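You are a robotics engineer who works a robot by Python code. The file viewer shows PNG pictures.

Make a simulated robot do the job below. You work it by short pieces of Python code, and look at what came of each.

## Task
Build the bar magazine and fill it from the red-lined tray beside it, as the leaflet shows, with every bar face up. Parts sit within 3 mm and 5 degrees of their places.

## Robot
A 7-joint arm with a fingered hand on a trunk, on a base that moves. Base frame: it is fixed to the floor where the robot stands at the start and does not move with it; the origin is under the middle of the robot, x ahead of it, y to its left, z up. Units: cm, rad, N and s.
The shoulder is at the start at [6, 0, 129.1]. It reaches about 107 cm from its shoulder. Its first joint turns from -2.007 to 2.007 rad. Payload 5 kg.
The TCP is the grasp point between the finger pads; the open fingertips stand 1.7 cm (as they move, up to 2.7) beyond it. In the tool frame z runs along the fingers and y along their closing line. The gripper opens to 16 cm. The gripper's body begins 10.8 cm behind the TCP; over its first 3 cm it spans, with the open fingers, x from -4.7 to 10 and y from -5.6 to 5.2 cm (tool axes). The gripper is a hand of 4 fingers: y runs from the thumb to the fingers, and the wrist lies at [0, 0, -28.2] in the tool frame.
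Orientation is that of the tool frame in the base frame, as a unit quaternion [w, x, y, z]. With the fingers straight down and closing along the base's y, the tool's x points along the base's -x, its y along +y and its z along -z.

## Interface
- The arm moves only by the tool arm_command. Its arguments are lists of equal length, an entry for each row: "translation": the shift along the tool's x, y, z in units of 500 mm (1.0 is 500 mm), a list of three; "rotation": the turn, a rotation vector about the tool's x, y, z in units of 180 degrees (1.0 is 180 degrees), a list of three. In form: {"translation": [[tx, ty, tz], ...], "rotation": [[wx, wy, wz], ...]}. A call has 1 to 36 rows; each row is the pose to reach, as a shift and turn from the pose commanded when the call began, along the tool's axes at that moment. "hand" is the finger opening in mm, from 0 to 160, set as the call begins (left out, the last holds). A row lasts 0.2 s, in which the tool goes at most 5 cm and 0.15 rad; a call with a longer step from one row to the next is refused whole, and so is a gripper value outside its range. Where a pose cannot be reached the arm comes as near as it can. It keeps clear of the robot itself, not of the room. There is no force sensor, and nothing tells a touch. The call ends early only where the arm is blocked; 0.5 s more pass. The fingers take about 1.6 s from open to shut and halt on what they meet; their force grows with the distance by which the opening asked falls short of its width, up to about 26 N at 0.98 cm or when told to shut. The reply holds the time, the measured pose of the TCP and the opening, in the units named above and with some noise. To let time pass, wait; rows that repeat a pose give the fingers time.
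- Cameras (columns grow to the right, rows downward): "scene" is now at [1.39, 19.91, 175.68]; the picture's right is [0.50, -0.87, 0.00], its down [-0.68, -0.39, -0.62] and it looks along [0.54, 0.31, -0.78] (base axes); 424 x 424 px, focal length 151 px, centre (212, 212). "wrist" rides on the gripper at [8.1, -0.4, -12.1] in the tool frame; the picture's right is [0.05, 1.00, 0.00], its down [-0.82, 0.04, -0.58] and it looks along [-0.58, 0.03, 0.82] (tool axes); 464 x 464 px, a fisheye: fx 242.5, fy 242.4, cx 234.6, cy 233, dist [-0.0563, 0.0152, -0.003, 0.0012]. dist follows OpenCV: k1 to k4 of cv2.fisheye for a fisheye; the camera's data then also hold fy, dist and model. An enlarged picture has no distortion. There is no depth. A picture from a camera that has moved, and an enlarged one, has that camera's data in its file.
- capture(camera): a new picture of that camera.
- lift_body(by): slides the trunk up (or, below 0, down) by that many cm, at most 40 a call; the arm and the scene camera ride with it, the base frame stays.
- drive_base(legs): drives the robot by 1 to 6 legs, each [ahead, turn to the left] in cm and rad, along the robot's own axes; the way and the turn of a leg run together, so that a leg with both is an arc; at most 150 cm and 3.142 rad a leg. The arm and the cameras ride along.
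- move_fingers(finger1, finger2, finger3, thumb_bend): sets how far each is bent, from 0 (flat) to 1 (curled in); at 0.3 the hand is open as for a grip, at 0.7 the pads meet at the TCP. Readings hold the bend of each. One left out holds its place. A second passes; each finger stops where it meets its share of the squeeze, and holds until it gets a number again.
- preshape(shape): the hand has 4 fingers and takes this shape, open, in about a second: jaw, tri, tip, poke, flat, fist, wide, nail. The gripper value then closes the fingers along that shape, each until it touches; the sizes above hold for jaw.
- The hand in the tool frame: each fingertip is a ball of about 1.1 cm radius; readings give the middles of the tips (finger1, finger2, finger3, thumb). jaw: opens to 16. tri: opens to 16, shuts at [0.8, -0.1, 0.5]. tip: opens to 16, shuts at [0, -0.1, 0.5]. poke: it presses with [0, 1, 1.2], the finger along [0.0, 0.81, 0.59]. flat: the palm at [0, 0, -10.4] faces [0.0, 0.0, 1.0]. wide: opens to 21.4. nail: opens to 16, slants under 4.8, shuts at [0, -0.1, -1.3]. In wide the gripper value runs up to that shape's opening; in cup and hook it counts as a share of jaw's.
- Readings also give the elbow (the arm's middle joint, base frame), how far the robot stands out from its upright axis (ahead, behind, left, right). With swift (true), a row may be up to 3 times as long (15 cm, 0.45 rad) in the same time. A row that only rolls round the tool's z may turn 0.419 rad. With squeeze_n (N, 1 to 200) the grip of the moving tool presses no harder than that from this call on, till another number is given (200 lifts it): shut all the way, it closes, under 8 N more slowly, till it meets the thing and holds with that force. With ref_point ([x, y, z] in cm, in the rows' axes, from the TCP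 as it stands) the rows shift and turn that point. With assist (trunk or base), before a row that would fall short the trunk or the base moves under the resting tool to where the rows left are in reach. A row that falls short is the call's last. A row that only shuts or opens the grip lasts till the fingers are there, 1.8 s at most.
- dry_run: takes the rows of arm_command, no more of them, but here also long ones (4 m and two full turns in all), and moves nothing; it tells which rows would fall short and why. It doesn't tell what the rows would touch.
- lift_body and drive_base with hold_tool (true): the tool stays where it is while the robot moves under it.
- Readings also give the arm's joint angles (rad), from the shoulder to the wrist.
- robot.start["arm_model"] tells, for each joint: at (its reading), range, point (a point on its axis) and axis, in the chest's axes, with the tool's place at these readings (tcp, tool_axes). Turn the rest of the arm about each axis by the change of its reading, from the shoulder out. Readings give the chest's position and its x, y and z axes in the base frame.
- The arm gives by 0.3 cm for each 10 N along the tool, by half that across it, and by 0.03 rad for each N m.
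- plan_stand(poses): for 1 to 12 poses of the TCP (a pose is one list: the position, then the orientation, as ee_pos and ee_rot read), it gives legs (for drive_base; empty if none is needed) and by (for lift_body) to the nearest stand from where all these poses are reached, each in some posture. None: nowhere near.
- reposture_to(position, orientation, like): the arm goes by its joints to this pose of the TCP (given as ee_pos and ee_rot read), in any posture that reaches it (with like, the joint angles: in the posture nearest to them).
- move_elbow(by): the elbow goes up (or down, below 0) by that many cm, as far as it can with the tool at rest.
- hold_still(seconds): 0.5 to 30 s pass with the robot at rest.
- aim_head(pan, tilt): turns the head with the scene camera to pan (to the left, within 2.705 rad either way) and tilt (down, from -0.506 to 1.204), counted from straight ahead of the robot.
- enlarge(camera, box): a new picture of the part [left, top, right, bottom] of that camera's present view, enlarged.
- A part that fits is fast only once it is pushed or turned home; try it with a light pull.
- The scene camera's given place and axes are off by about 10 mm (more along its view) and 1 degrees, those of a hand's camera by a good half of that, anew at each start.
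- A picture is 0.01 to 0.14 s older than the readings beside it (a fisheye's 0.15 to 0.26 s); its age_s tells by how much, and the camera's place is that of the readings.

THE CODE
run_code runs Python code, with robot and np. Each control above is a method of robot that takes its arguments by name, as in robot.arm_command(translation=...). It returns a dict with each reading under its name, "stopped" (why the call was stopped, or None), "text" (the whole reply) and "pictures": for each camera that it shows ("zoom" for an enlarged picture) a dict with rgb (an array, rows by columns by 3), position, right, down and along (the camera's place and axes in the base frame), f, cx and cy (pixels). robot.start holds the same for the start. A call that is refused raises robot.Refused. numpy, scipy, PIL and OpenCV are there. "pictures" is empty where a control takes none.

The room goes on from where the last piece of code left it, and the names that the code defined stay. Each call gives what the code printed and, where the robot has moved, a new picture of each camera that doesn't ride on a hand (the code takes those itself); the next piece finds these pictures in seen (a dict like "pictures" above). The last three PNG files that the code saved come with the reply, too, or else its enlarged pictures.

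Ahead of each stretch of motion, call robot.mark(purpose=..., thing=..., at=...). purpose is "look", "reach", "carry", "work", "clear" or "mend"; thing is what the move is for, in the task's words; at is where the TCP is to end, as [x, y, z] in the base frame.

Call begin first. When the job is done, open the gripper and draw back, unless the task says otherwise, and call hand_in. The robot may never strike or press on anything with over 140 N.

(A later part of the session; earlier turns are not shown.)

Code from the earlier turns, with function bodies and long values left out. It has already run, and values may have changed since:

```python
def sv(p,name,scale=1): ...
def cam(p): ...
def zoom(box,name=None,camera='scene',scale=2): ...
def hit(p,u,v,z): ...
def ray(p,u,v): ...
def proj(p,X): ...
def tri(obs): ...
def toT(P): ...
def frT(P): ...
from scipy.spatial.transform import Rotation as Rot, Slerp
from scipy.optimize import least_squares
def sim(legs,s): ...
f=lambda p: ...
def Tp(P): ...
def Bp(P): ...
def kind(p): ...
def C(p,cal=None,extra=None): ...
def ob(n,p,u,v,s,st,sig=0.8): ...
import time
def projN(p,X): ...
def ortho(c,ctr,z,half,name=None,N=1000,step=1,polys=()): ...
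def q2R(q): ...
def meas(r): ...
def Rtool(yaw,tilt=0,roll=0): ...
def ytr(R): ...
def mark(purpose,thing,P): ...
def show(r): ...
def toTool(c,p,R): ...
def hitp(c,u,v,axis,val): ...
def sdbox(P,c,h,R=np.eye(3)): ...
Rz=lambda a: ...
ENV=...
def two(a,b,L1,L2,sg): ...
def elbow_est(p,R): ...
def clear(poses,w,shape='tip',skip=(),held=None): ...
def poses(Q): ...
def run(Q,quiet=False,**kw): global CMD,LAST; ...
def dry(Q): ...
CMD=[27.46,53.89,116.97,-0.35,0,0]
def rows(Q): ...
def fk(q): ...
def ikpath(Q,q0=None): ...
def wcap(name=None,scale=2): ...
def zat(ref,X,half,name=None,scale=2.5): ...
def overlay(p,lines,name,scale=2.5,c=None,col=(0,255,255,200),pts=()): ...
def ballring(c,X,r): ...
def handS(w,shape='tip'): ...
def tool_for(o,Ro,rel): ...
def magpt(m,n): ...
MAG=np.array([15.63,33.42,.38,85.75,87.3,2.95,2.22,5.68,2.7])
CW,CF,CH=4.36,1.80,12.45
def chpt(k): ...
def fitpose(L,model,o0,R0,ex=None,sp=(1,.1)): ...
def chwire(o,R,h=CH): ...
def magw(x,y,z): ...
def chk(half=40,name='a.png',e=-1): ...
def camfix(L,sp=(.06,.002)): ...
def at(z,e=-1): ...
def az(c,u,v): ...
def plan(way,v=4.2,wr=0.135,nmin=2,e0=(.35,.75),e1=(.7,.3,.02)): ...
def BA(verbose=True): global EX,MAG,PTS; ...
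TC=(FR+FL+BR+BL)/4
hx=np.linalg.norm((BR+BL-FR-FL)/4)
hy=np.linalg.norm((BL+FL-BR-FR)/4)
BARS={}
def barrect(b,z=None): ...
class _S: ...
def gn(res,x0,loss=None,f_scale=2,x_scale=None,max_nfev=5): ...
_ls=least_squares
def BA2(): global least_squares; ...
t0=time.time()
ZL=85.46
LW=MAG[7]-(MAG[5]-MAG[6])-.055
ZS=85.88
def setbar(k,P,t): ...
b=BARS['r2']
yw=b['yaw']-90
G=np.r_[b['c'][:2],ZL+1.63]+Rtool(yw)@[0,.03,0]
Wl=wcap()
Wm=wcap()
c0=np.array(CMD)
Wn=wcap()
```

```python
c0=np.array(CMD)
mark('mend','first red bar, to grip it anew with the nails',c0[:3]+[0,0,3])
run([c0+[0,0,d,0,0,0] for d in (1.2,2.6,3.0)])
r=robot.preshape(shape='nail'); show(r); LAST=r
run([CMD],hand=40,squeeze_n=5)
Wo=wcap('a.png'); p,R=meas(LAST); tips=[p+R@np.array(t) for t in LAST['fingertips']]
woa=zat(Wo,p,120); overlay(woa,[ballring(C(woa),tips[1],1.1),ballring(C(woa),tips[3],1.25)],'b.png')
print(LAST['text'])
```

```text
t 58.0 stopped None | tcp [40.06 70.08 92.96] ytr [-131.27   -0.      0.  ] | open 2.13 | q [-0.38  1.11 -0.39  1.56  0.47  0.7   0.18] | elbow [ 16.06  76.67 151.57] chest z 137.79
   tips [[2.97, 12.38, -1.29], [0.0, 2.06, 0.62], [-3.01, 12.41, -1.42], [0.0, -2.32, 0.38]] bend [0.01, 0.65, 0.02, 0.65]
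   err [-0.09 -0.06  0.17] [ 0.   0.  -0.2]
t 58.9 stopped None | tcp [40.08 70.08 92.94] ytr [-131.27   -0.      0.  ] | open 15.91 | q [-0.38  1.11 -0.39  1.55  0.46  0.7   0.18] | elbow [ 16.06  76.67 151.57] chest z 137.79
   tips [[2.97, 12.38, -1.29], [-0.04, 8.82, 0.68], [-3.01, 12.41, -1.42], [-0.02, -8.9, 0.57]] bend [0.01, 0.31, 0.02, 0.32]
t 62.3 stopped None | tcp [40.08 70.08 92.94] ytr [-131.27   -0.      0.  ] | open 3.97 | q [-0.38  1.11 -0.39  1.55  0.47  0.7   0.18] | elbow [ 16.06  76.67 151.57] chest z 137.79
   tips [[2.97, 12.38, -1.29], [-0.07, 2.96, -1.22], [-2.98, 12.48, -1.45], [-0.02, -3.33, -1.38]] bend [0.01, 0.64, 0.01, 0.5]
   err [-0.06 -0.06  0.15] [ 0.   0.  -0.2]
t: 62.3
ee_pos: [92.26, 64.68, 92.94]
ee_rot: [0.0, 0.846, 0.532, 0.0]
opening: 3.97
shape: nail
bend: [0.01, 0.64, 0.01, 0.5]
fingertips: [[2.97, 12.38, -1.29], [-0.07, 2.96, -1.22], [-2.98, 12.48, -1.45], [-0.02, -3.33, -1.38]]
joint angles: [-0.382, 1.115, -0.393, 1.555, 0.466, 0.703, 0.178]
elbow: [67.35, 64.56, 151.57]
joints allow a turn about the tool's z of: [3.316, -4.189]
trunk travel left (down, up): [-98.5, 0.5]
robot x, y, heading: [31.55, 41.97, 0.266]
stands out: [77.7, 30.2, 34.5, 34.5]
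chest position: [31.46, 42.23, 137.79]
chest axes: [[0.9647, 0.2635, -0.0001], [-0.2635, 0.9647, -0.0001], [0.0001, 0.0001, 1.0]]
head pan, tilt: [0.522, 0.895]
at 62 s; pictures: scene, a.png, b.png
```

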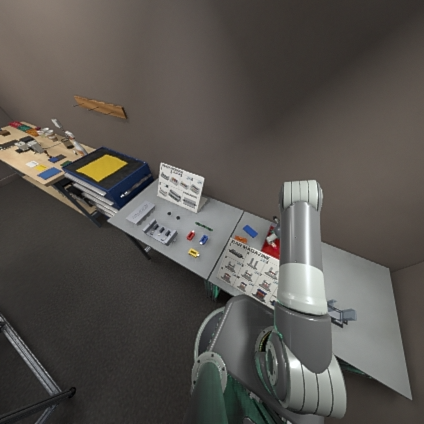

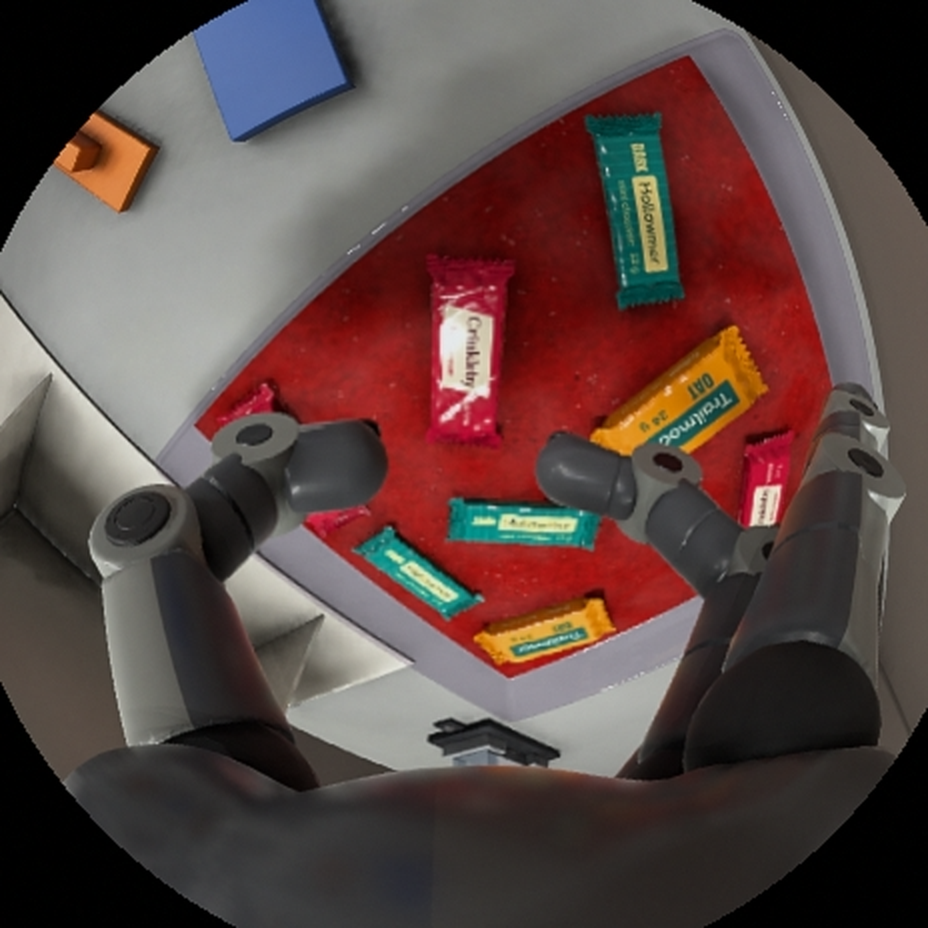

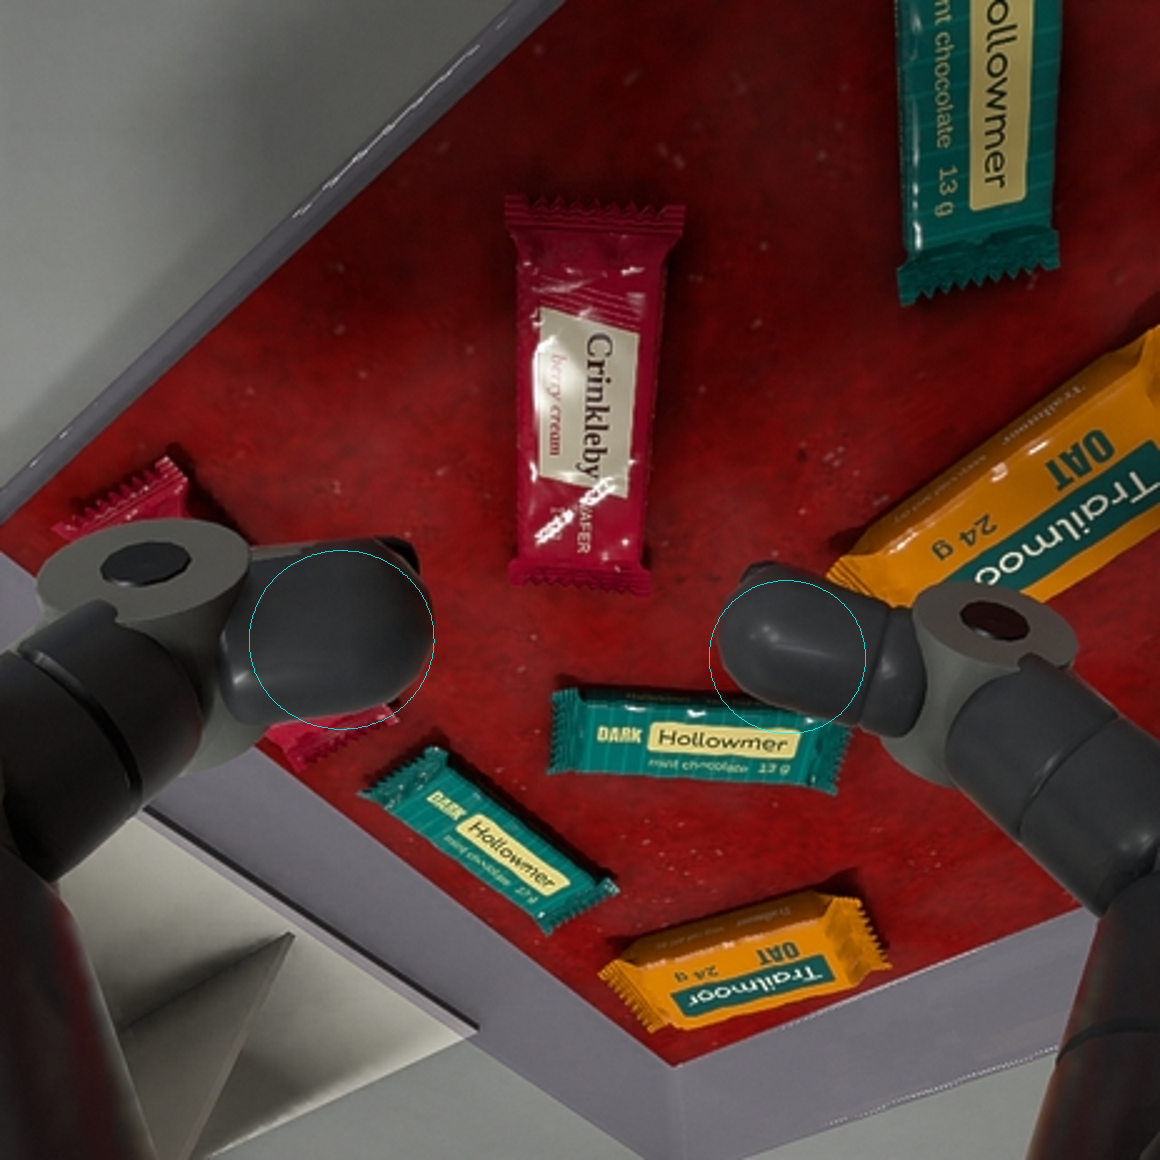

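```python
ct=toTool(C(Wo),p,R)
for n,(u,v,x) in dict(thP=(136,516,1.4),thD=(254,435,1.3),f2DIP=(668,463,1.1),f2PIP=(773,552,1.2),f1PIP=(867,463,4.2),f1DIP=(862,404,4.1)).items(): print(n,hitp(ct,u/2,v/2,0,x))
wob=zat(Wo,tips[3],45,'a.png',2); woc=zat(Wo,tips[1],45,'b.png',2)
wod=zat(Wo,[44,62,86],110)
ortho(C(Wo),TC[:2],86.1,17,'c.png',step=2,polys=[barrect(v) for v in BARS.values()])
```

```text
thP [ 1.4  -7.42 -5.37]
thD [ 1.3  -5.67 -1.71]
f2DIP [ 1.1   5.42 -1.79]
f2PIP [ 1.2   7.09 -5.37]
f1PIP [ 4.2   7.93 -5.99]
f1DIP [ 4.1  11.04 -2.65]
at 62 s; pictures: a.png, b.png, c.png
```

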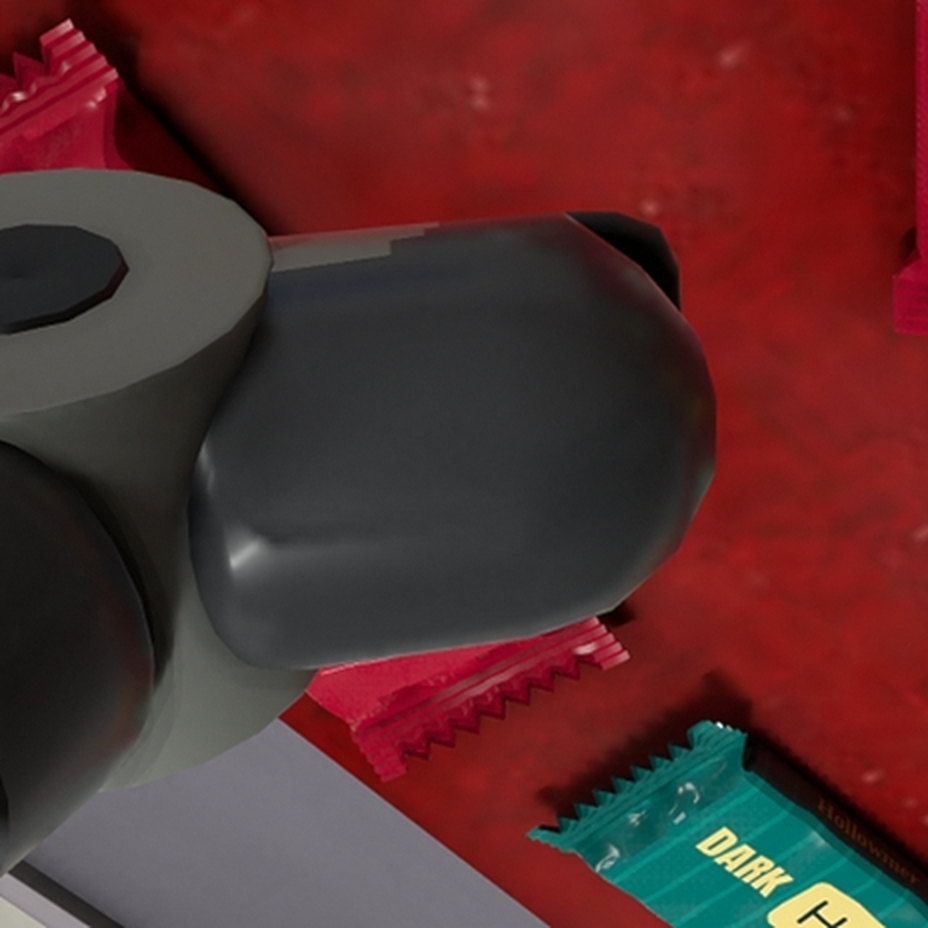

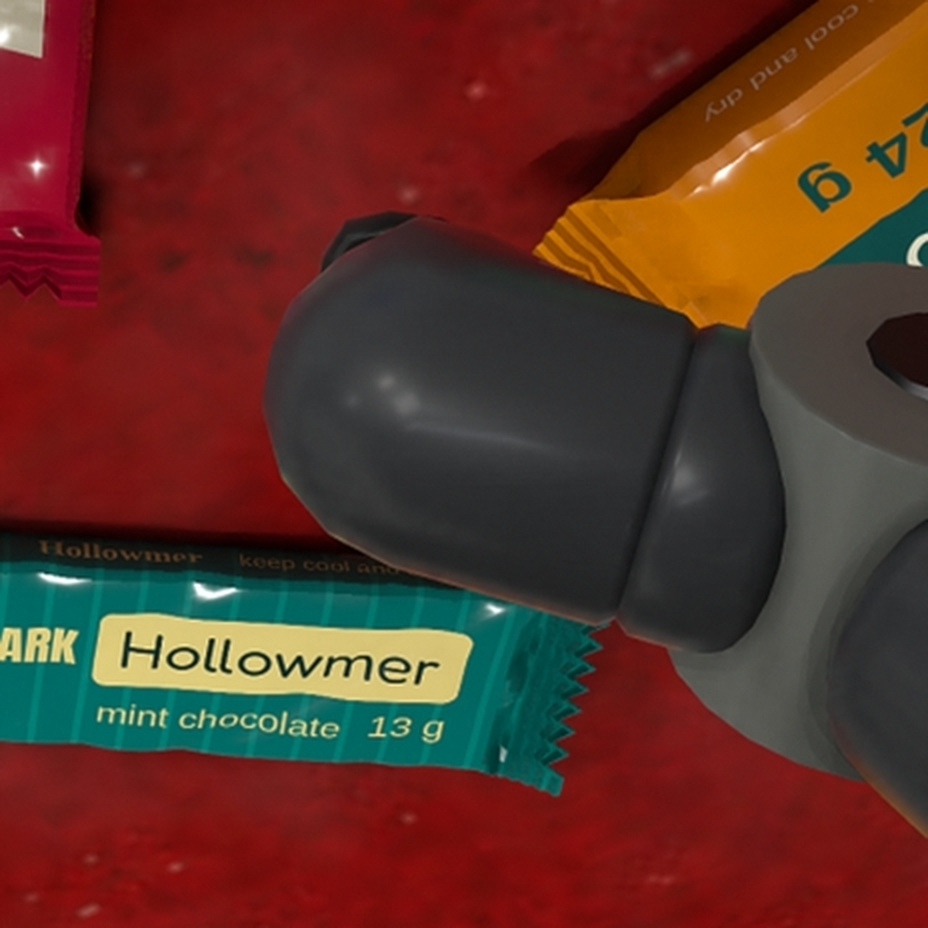

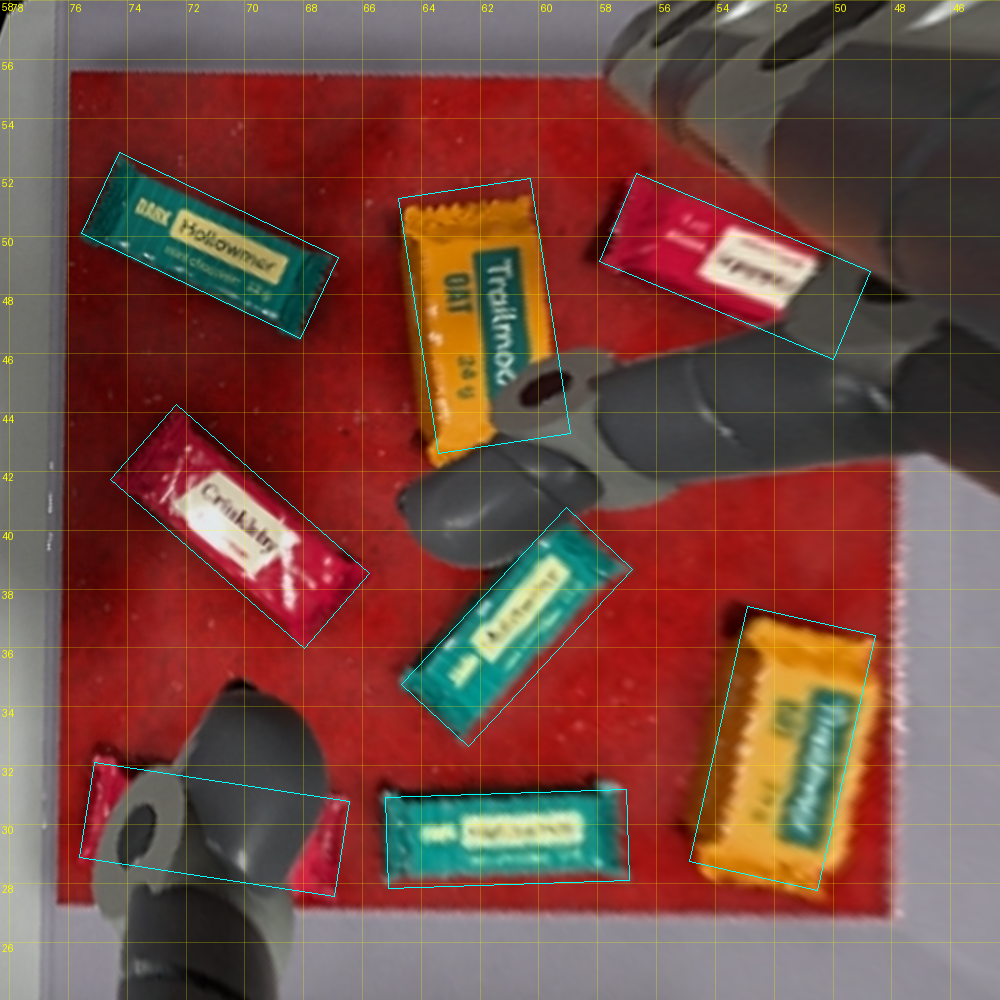

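```python
_handS=handS
def handS(w,shape='nail'):
    if shape!='nail' or w>4.9: return _handS(w,'tip' if shape=='nail' else shape)
    S=[]; d=(w-4)/2
    def chain(P,rs):
        for i in range(len(P)-1):
            for s in np.linspace(0,1,5): S.append(list(np.array(P[i])*(1-s)+np.array(P[i+1])*s)+[rs[i]*(1-s)+rs[i+1]*s])
    for x in (3,0,-3):
        if x==0: chain([[0,3.8,-10.8],[0,7.1+d*.4,-5.4],[0,5.4+d,-1.8],[0,3.0+d,-1.22]],[1.5,1.4,1.2,1.15])
        else: chain([[x,3.8,-10.8],[x,8.1,-6.2],[x,11.1,-2.9],[x,12.4,-1.4]],[1.5,1.4,1.2,1.15])
    chain([[0,-3.8,-10.8],[0,-7.4-d*.4,-5.4],[0,-5.7-d,-1.7],[0,-3.33-d,-1.38]],[1.7,1.6,1.35,1.25])
    return np.vstack([S,_handS(w)[60:]])
for k,(dx,dy,h) in dict(trayF=(-hx-.15,0,[.15,hy+.3,2.4]),trayB=(hx+.15,0,[.15,hy+.3,2.4]),trayL=(0,hy+.15,[hx+.3,.15,2.4]),trayR=(0,-hy-.15,[hx+.3,.15,2.4])).items(): pass
TC=np.array([41.1,61.33,ZL]); TY=-0.8; hx=14.72; hy=14.72; ZR=89.55
for k,(dx,dy,h) in dict(trayF=(-hx-.15,0,[.15,hy+.3,2.4]),trayB=(hx+.15,0,[.15,hy+.3,2.4]),trayL=(0,hy+.15,[hx+.3,.15,2.4]),trayR=(0,-hy-.15,[hx+.3,.15,2.4])).items():
    ENV[k]=(np.array([TC[0],TC[1],ZR-2.4])+Rz(TY)@[dx,dy,0],h,Rz(TY))
print([TC+Rz(TY)@[a*hx,b_*hy,0] for a,b_ in [(1,1),(1,-1),(-1,-1),(-1,1)]])
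def upd(k):
    b=BARS[k]; b['c'][2]=ZL+b['t']/2; ENV[k]=(b['c'],[b['W']/2,b['L']/2,b['t']/2],Rz(b['yaw']))
BARS['o2']['c']=BARS['o2']['c']+[-.45,.03,0]
for k in BARS: upd(k)
def clr(p,R,H,keys):
    P=p+H[:,:3]@R.T; return min((float((sdbox(P,*ENV[k])-H[:,3]).min()),k) for k in keys)
def search(k,gone=(),c=None,yaw=None,dys=(-10,-5,0,5,10),offs=(-1,-.5,0,.5,1),w=3.8,show_=True):
    b=BARS[k]; c=b['c'] if c is None else np.array(c); yaw=b['yaw'] if yaw is None else yaw; H=handS(w)
    keys=[e for e in ENV if e not in gone and e not in (k,'table','mag','ch1','ch2','sidewall')]; out=[]
    for side in (-90,90):
        L=[]
        for dy in dys:
            for of in offs:
                p=np.r_[c[:2],ZL+.1]+Rz(yaw)@[0,of,0]; d,e=clr(p,Rtool(yaw+side+dy),H,keys); L.append((round(d,2),e,dy,of))
        z=[l for l in L if l[2]==0 and l[3]==0][0]; out.append((z,max(L)))
        if show_: print(k,'yaw',round(yaw+side),'plain',z[:2],'best',max(L))
    return out
for k in ('r2','r3','r1','g2','g3','g1'): search(k)
print('no other target bars')
for k in ('r2','r3','r1','g2','g3','g1'): search(k,gone=('r1','r2','r3','g1','g2','g3'))
```

```text
[array([56.02, 75.84, 85.46]), array([55.61, 46.41, 85.46]), array([26.18, 46.82, 85.46]), array([26.59, 76.25, 85.46])]
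r2 yaw -131 plain (-1.1, 'o2') best (-0.99, 'o2', 0, -0.5)
r2 yaw 49 plain (-0.97, 'trayL') best (-0.19, 'r1', 5, -1)
r3 yaw -113 plain (-0.57, 'trayB') best (0.22, 'trayR', -10, -1)
r3 yaw 67 plain (-0.96, 'trayB') best (-0.21, 'trayB', -10, -1)
r1 yaw -99 plain (-1.13, 'trayF') best (-1.13, 'trayF', 0, 0)
r1 yaw 81 plain (-1.31, 'trayF') best (-1.03, 'trayF', -10, 1)
g2 yaw -43 plain (-0.8, 'r2') best (0.02, 'g1', -10, 0)
g2 yaw 137 plain (-1.26, 'trayF') best (-0.5, 'o1', 5, -0.5)
g3 yaw -116 plain (-1.0, 'backwall') best (-0.66, 'r2', 0, -1)
g3 yaw 64 plain (-1.07, 'trayB') best (-0.41, 'trayB', -10, -1)
g1 yaw -88 plain (-1.34, 'trayF') best (-1.22, 'trayF', 10, -1)
g1 yaw 92 plain (-1.1, 'trayF') best (-1.05, 'trayF', -5, 1)
no other target bars
r2 yaw -131 plain (-1.1, 'o2') best (-0.99, 'o2', 0, -0.5)
r2 yaw 49 plain (-0.97, 'trayL') best (0.4, 'trayL', 10, 0.5)
r3 yaw -113 plain (-0.57, 'trayB') best (0.22, 'trayR', -10, -1)
r3 yaw 67 plain (-0.96, 'trayB') best (-0.21, 'trayB', -10, -1)
r1 yaw -99 plain (-1.13, 'trayF') best (-1.13, 'trayF', 0, 0)
r1 yaw 81 plain (-1.31, 'trayF') best (-1.03, 'trayF', -10, 1)
g2 yaw -43 plain (1.02, 'o2') best (1.63, 'o1', 0, 1)
g2 yaw 137 plain (-1.26, 'trayF') best (-0.5, 'o1', 5, -0.5)
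g3 yaw -116 plain (-1.0, 'backwall') best (-0.58, 'trayB', 0, -1)
g3 yaw 64 plain (-1.07, 'trayB') best (-0.41, 'trayB', -10, -1)
g1 yaw -88 plain (-1.34, 'trayF') best (-1.22, 'trayF', 10, -1)
g1 yaw 92 plain (-1.1, 'trayF') best (-1.05, 'trayF', -5, 1)
at 62 s; pictures: none, as the robot has not moved
```

```python
def gpose(c,yaw_tool,roll,of=0,dz=0.05,w=3.8):
    """TCP for a nail grip: thumb nail dz above the liner, tips' middle over c (+of along the tool's x)"""
    R=Rtool(yaw_tool,0,roll); th_n=R@np.array([0,-w/2-.2,.1]); mid=R@np.array([of,-.1,-.2])
    return np.array([c[0]-mid[0],c[1]-mid[1],ZL+dz-th_n[2]]),R
def search(k,gone=(),c=None,yaw=None,dys=(-10,-5,0,5,10),offs=(-.5,0,.5),w=3.7,roll=-5,show_=True):
    b=BARS[k]; c=b['c'] if c is None else np.array(c); yaw=b['yaw'] if yaw is None else yaw; H=handS(w)
    keys=[e for e in ENV if e not in gone and e not in (k,'table','mag','ch1','ch2','sidewall')]; out=[]
    for side in (-90,90):
        L=[]
        for dy in dys:
            for of in offs:
                p,R=gpose(c,yaw+side+dy,roll,of,w=w); d,e=clr(p,R,H,keys); L.append((round(d,2),e,dy,of))
        z=[l for l in L if l[2]==0 and l[3]==0][0]; out.append((z,max(L)))
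        if show_: print(k,'yaw',round(yaw+side),'plain',z[:2],'best',max(L))
    return out
p_,R_=gpose([0,0],0,-5); print(p_-[0,0,ZL],p_+R_@[3,12.4,-1.4]-[0,0,ZL+1.1])
for k in ('r2','r3','g2','g3'): search(k)
for d in (1,2,3):
    print('pushed',d)
    search('r3',gone=('r2','g2'),c=BARS['r3']['c']-d*Rz(BARS['r3']['yaw'])[:,0]); search('g3',gone=('r2','g2'),c=BARS['g3']['c']-[d,0,0])
b=BARS['r2']
for dy in (0,4,8):
    p_,R_=gpose(b['c'],b['yaw']-90+dy,-5,.3); print(dy,clear([(p_,R_)],3.8,shape='nail',skip=('r2','table')))
```

```text
[0.   0.12 0.33] [-3.   12.35  1.71]
r2 yaw -131 plain (-0.25, 'trayL') best (0.2, 'o2', 10, 0.5)
r2 yaw 49 plain (-0.94, 'trayL') best (0.37, 'trayF', 5, -0.5)
r3 yaw -113 plain (-0.37, 'backwall') best (0.2, 'trayR', -10, 0.5)
r3 yaw 67 plain (-1.39, 'trayB') best (-0.59, 'trayB', -10, -0.5)
g2 yaw -43 plain (0.5, 'r2') best (0.52, 'g1', -5, 0.5)
g2 yaw 137 plain (-1.3, 'trayF') best (0.21, 'o1', 10, -0.5)
g3 yaw -116 plain (-0.96, 'backwall') best (-0.43, 'backwall', -5, 0.5)
g3 yaw 64 plain (-1.44, 'trayB') best (-0.82, 'trayB', -10, -0.5)
pushed 1
r3 yaw -113 plain (-0.35, 'trayB') best (0.3, 'trayB', 10, 0)
r3 yaw 67 plain (-0.49, 'trayB') best (0.13, 'trayB', -10, -0.5)
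g3 yaw -116 plain (-0.34, 'trayB') best (-0.09, 'backwall', 10, 0.5)
g3 yaw 64 plain (-0.73, 'trayB') best (-0.28, 'trayB', -5, -0.5)
pushed 2
r3 yaw -113 plain (-1.05, 'trayB') best (-0.28, 'trayB', 10, -0.5)
r3 yaw 67 plain (0.18, 'trayB') best (0.95, 'trayB', -10, -0.5)
g3 yaw -116 plain (-1.08, 'trayB') best (-0.24, 'trayB', 10, -0.5)
g3 yaw 64 plain (0.05, 'trayB') best (0.52, 'trayB', -5, -0.5)
pushed 3
r3 yaw -113 plain (-1.32, 'trayB') best (-0.7, 'trayR', -10, 0.5)
r3 yaw 67 plain (1.0, 'trayB') best (1.48, 'o2', -10, -0.5)
g3 yaw -116 plain (-1.19, 'trayB') best (-0.41, 'trayL', -10, 0.5)
g3 yaw 64 plain (0.81, 'trayL') best (0.81, 'trayL', 0, 0)
0 {'trayB': (3.5, 0, 14), 'trayL': (-0.1, 0, 49), 'r1': (2.1, 0, 52), 'r3': (1.8, 0, 44), 'g3': (2.3, 0, 24), 'o2': (0.2, 0, 44)}
4 {'trayB': (3.1, 0, 14), 'trayL': (0.3, 0, 49), 'r1': (1.9, 0, 52), 'r3': (1.8, 0, 44), 'g3': (2.0, 0, 24), 'o2': (0.2, 0, 44)}
8 {'trayB': (2.8, 0, 14), 'trayL': (0.7, 0, 49), 'r1': (1.8, 0, 52), 'r3': (2.0, 0, 44), 'g3': (1.7, 0, 24), 'o2': (0.2, 0, 44)}
at 62 s; pictures: none, as the robot has not moved
```

```python
b=BARS['r2']; yw=b['yaw']-90+7; ROLL=-5.5
G,Rg=gpose(b['c'],yw,ROLL,.3,dz=.08,w=4)
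mark('reach','first red bar',G)
Q=plan([list(G+[0,0,3.5])+[yw,0,ROLL],list(G)+[yw,0,ROLL]],v=2.2,e1=(.6,.25,.05))
print(len(Q),clear(poses(Q),4,shape='nail',skip=('table',)))
run(Q)
Wp_=wcap('a.png'); wpa=zat(Wp_,b['c'],85,'b.png')
```

```text
7 {'trayB': (2.9, 6, 14), 'trayL': (0.5, 6, 49), 'r1': (1.7, 6, 53), 'r2': (0.4, 6, 59), 'r3': (2.0, 6, 44), 'g3': (1.8, 6, 24), 'o2': (0.4, 6, 44)}
t 63.9 stopped None | tcp [40.05 69.9  85.8 ] ytr [-124.02    0.1    -5.44] | open 3.97 | q [-0.37  1.23 -0.33  1.54  0.53  0.46  0.14] | elbow [ 17.48  76.89 147.39] chest z 137.79
   tips [[2.97, 12.53, -1.46], [-0.07, 2.96, -1.22], [-2.98, 12.48, -1.45], [-0.02, -3.33, -1.38]] bend [0.01, 0.64, 0.01, 0.5]
   err [-0.    0.06 -0.05] [-0.05  0.11  0.05]
at 64 s; pictures: scene, a.png, b.png
```

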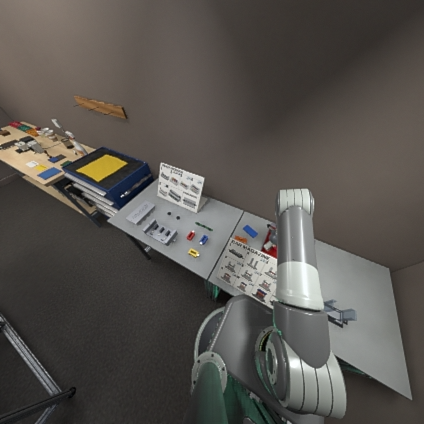

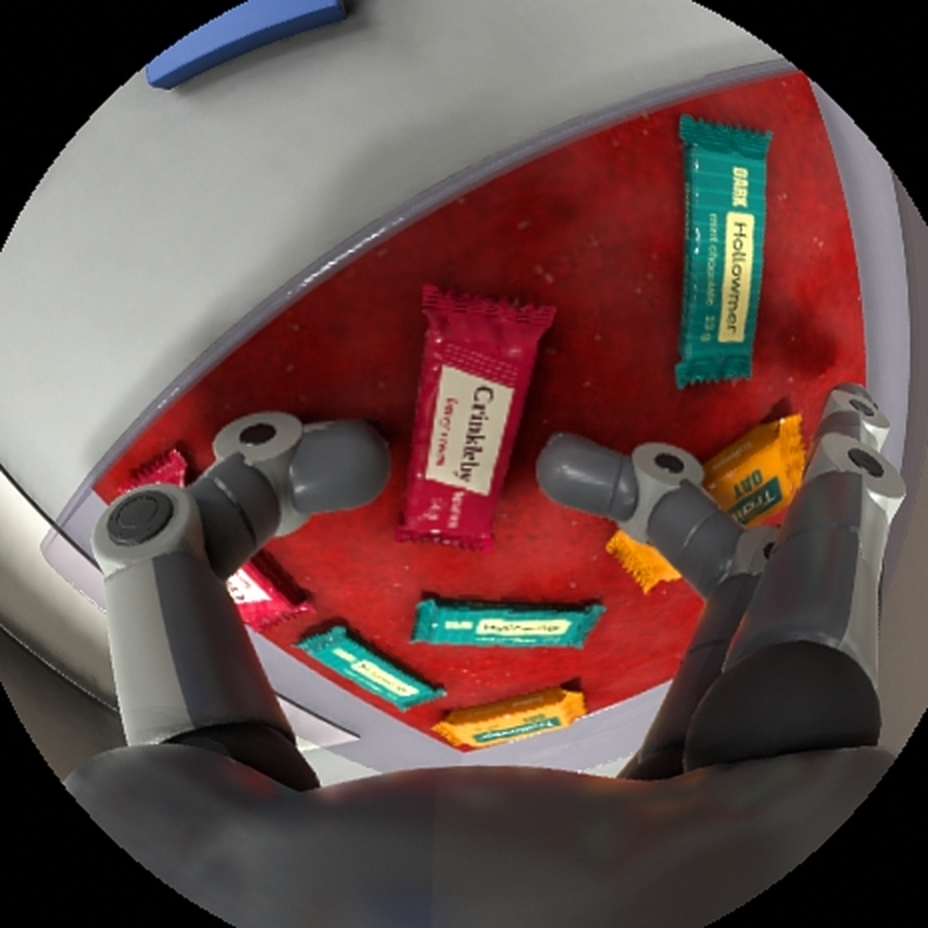

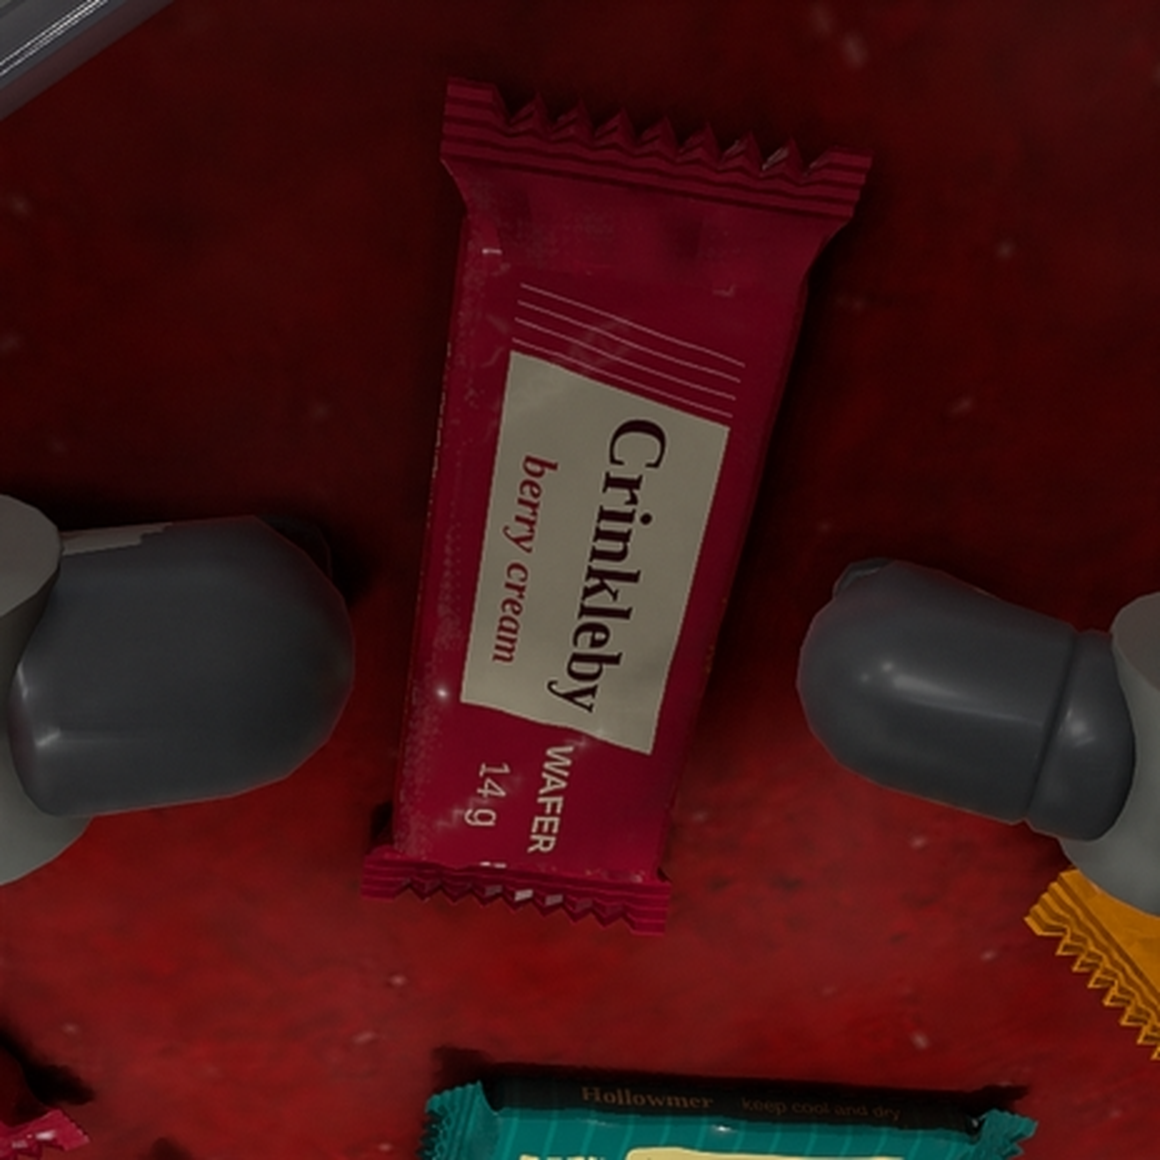

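```python
run([CMD],hand=0,squeeze_n=6)
Wq=wcap(); wqa=zat(Wq,b['c'],85,'a.png')
c0=np.array(CMD)
mark('carry','first red bar into the magazine',magw(0,0,88.5))
run([c0+[0,0,d,0,0,0] for d in (.6,1.4,2.2,2.8,2.85)])
Wr=wcap(); wra=zat(Wr,b['c']+[0,0,2.85],85,'b.png')
```

```text
t 65.2 stopped None | tcp [40.06 69.88 85.84] ytr [-124.02   -0.06   -5.41] | open 2.39 | q [-0.37  1.23 -0.33  1.54  0.53  0.46  0.14] | elbow [ 17.38  76.87 147.34] chest z 137.79
   tips [[2.93, 12.19, -1.26], [-0.03, 2.02, -1.31], [-2.99, 12.0, -1.05], [0.01, -2.6, -1.46]] bend [0.05, 0.71, 0.06, 0.53]
   err [ 0.    0.03 -0.01] [0.1  0.04 0.06]
t 66.6 stopped None | tcp [39.96 69.83 88.78] ytr [-124.02   -0.06   -5.41] | open 1.99 | q [-0.38  1.17 -0.34  1.59  0.51  0.48  0.14] | elbow [ 16.74  77.24 149.78] chest z 137.79
   tips [[2.95, 9.62, 0.35], [0.0, 1.85, -1.18], [-3.0, 9.63, 0.48], [0.0, -2.46, -1.45]] bend [0.26, 0.71, 0.26, 0.54]
   err [-0.1  -0.02  0.08] [0.1  0.04 0.06]
at 67 s; pictures: scene, a.png, b.png
```

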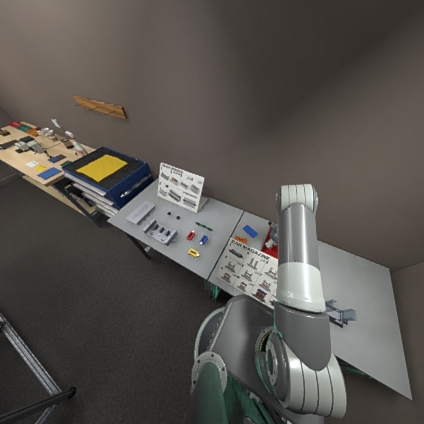

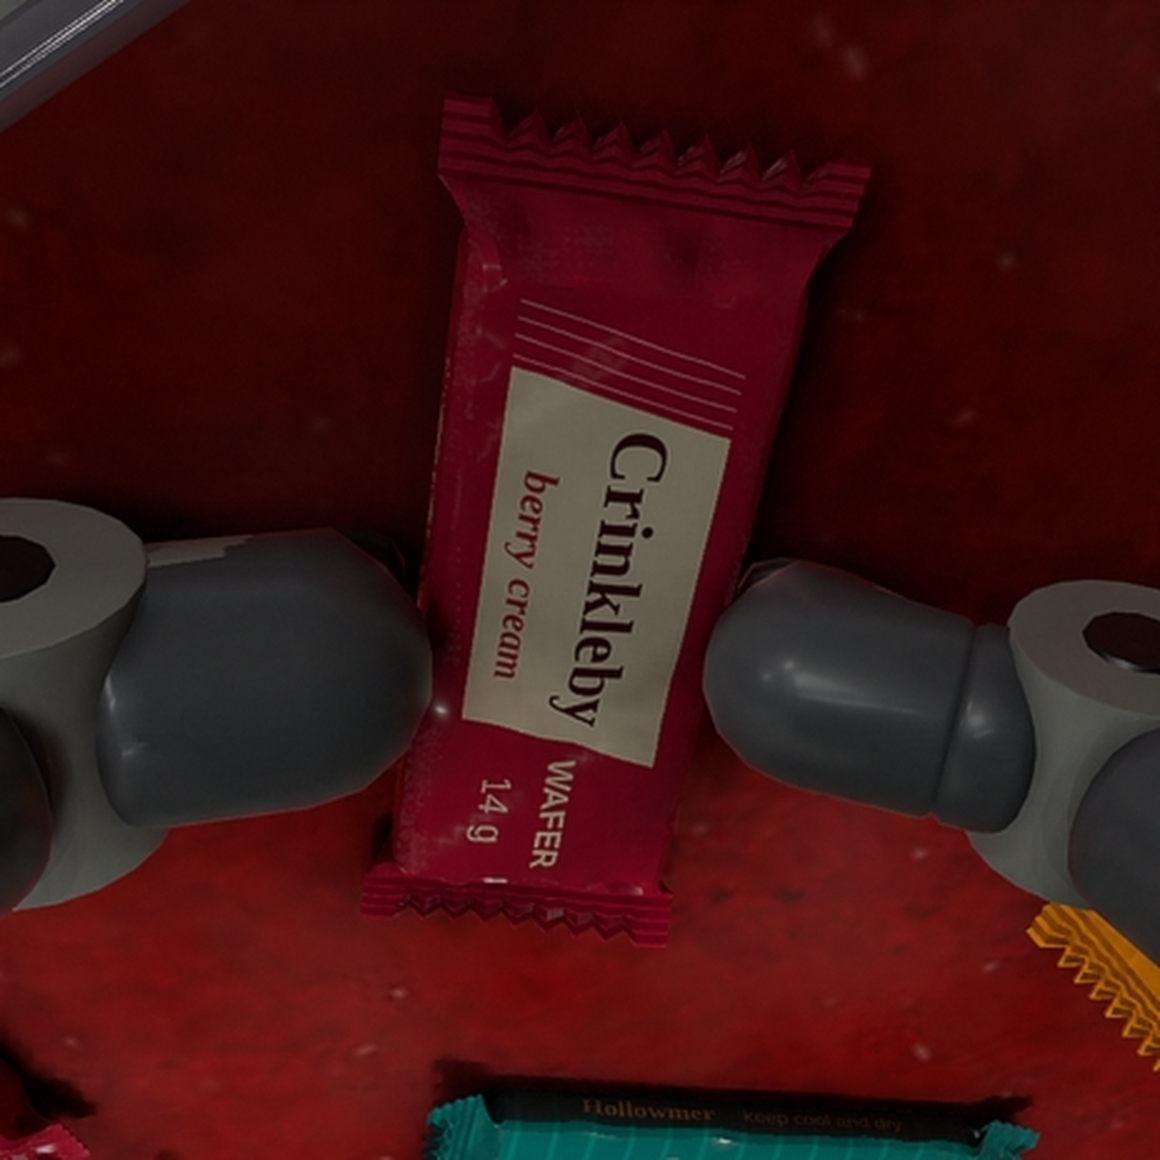

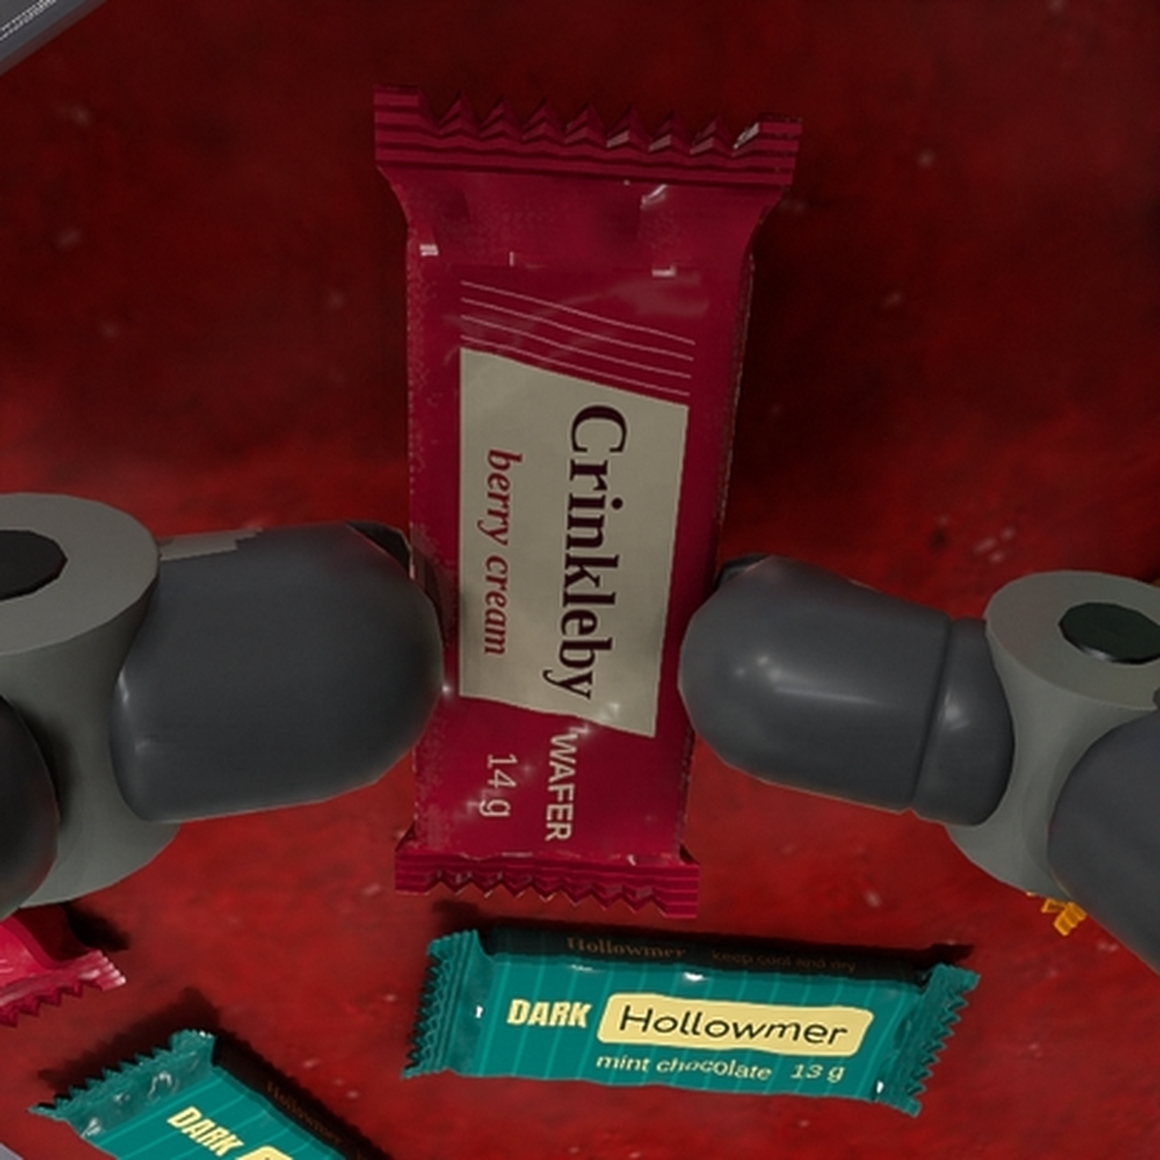

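```python
b=BARS['r2']; b0=np.r_[np.mean([PTS['r2'+a] for a in 'abcd'],0)[:2],ZL]
RED={a:Rz(b['yaw']).T@(PTS['r2'+a]-b0) for a in 'abcd'}; print(RED)
for nm,pic,cs in [('before',wpa,[(447,79),(872,153),(664,934),(361,896)]),('held',wra,[(375,87),(802,121),(696,918),(395,890)])]:
    L=[(pic,2.5,a,u,v) for a,(u,v) in zip('abcd',cs)]
    ob_,Rb=fitpose(L,lambda k:RED[k],b0+([0,0,0] if nm=='before' else [0,0,2.9]),Rz(b['yaw']+(0 if nm=='before' else 7)),sp=(.5,.04))
    print(nm,ob_,Rot.from_matrix(Rb).as_euler('ZYX',degrees=True))
p,R=meas(LAST); print('in tool',R.T@(ob_-p))
pg,Rg=np.array(CMD[:3]),Rtool(*CMD[3:]); BT=(Rg.T@(ob_-pg),Rg.T@Rb)
ZC=ZS+CH-.03
ENV['ch1']=(magw(0,-LW+.9,ZC-6.25),[2.18,.9,6.25],Rz(MAG[2])); ENV['ch2']=(magw(0,LW-.9,ZC-6.25),[2.18,.9,6.25],Rz(MAG[2]))
def bat(z,rel=None,yaw=0): return tool_for(magw(0,0,z),Rz(MAG[2]+yaw),rel or BT)
hov=bat(ZC+.7); print(np.array(hov),np.array(bat(87.4)))
```

```text
{'a': array([-1.68,  4.37,  0.44]), 'b': array([1.7 , 4.35, 0.65]), 'c': array([ 1.69, -4.39,  0.88]), 'd': array([-1.7 , -4.33,  0.62])}
res px [ 0.   0.1  0.  -0.1 -0.2  0.1  0.1 -0. ] sd [0.01 0.02 0.04] [0.43 0.42 0.1 ]
before [40.13 70.23 85.33] [-40.26  -0.45   1.19]
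res px [-0.   0.2  0.1 -0.3 -0.3 -0.   0.1  0.1] sd [0.01 0.02 0.04] [0.39 0.47 0.1 ]
held [40.07 70.29 87.98] [-34.17  -3.88   0.94]
in tool [ 0.45 -0.24  0.78]
[ 15.87  33.13  99.71 -89.56   0.94  -1.62] [ 15.87  33.13  88.11 -89.56   0.94  -1.62]
at 67 s; pictures: none, as the robot has not moved
```

```python
def heldbar(rel,L=8.7,W=3.4,t=1.1): return np.array([list(rel[0]+rel[1]@[x,y,t/2])+[t/2] for x in(-W/2+t/2,W/2-t/2) for y in np.linspace(-L/2+t/2,L/2-t/2,5)])
for k in ('r2',): ENV.pop(k)
c0=np.array(CMD); h=np.array(hov)
Q=plan([c0+[0,-.6,4,0,0,0],[36,61,98.5,-113,0,-4],[25,40.5,102,-94,h[4],h[5]],h+[1.5,.3,1.2,0,0,0],hov],v=3.8)
res=clear(poses(Q[1:]),2.5,shape='nail',held=heldbar(BT)); print(len(Q),res); dry(Q)
assert min(v[0] for v in res.values())>0.55
run(Q)
Ws=wcap('a.png'); wsa=zat(Ws,magw(0,.6,ZC+.5),105,'b.png')
```

```text
17 {'trayL': (3.3, 0, 88), 'ch1': (0.7, 14, 84), 'ch2': (0.7, 14, 88)}
every row is in reach
fingertips at the last pose, as now bent (base frame): [[87.2, 28.1, 99.6], [80.6, 23.1, 101.0], [88.9, 22.3, 99.7], [76.4, 21.8, 101.1]]
t 70.3 stopped None | tcp [15.69 33.09 99.67] ytr [-89.51   0.8   -1.61] | open 2.0 | q [ 0.64  0.74 -0.12  2.06  0.19  0.37 -1.1 ] | elbow [  4.77  46.77 163.73] chest z 137.63
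   tips [[2.97, 9.49, 0.37], [0.0, 1.85, -1.18], [-2.97, 9.53, 0.45], [0.0, -2.46, -1.45]] bend [0.26, 0.71, 0.26, 0.54]
   err [-0.18 -0.04 -0.04] [0.14 0.01 0.05]
at 70 s; pictures: scene, a.png, b.png
```

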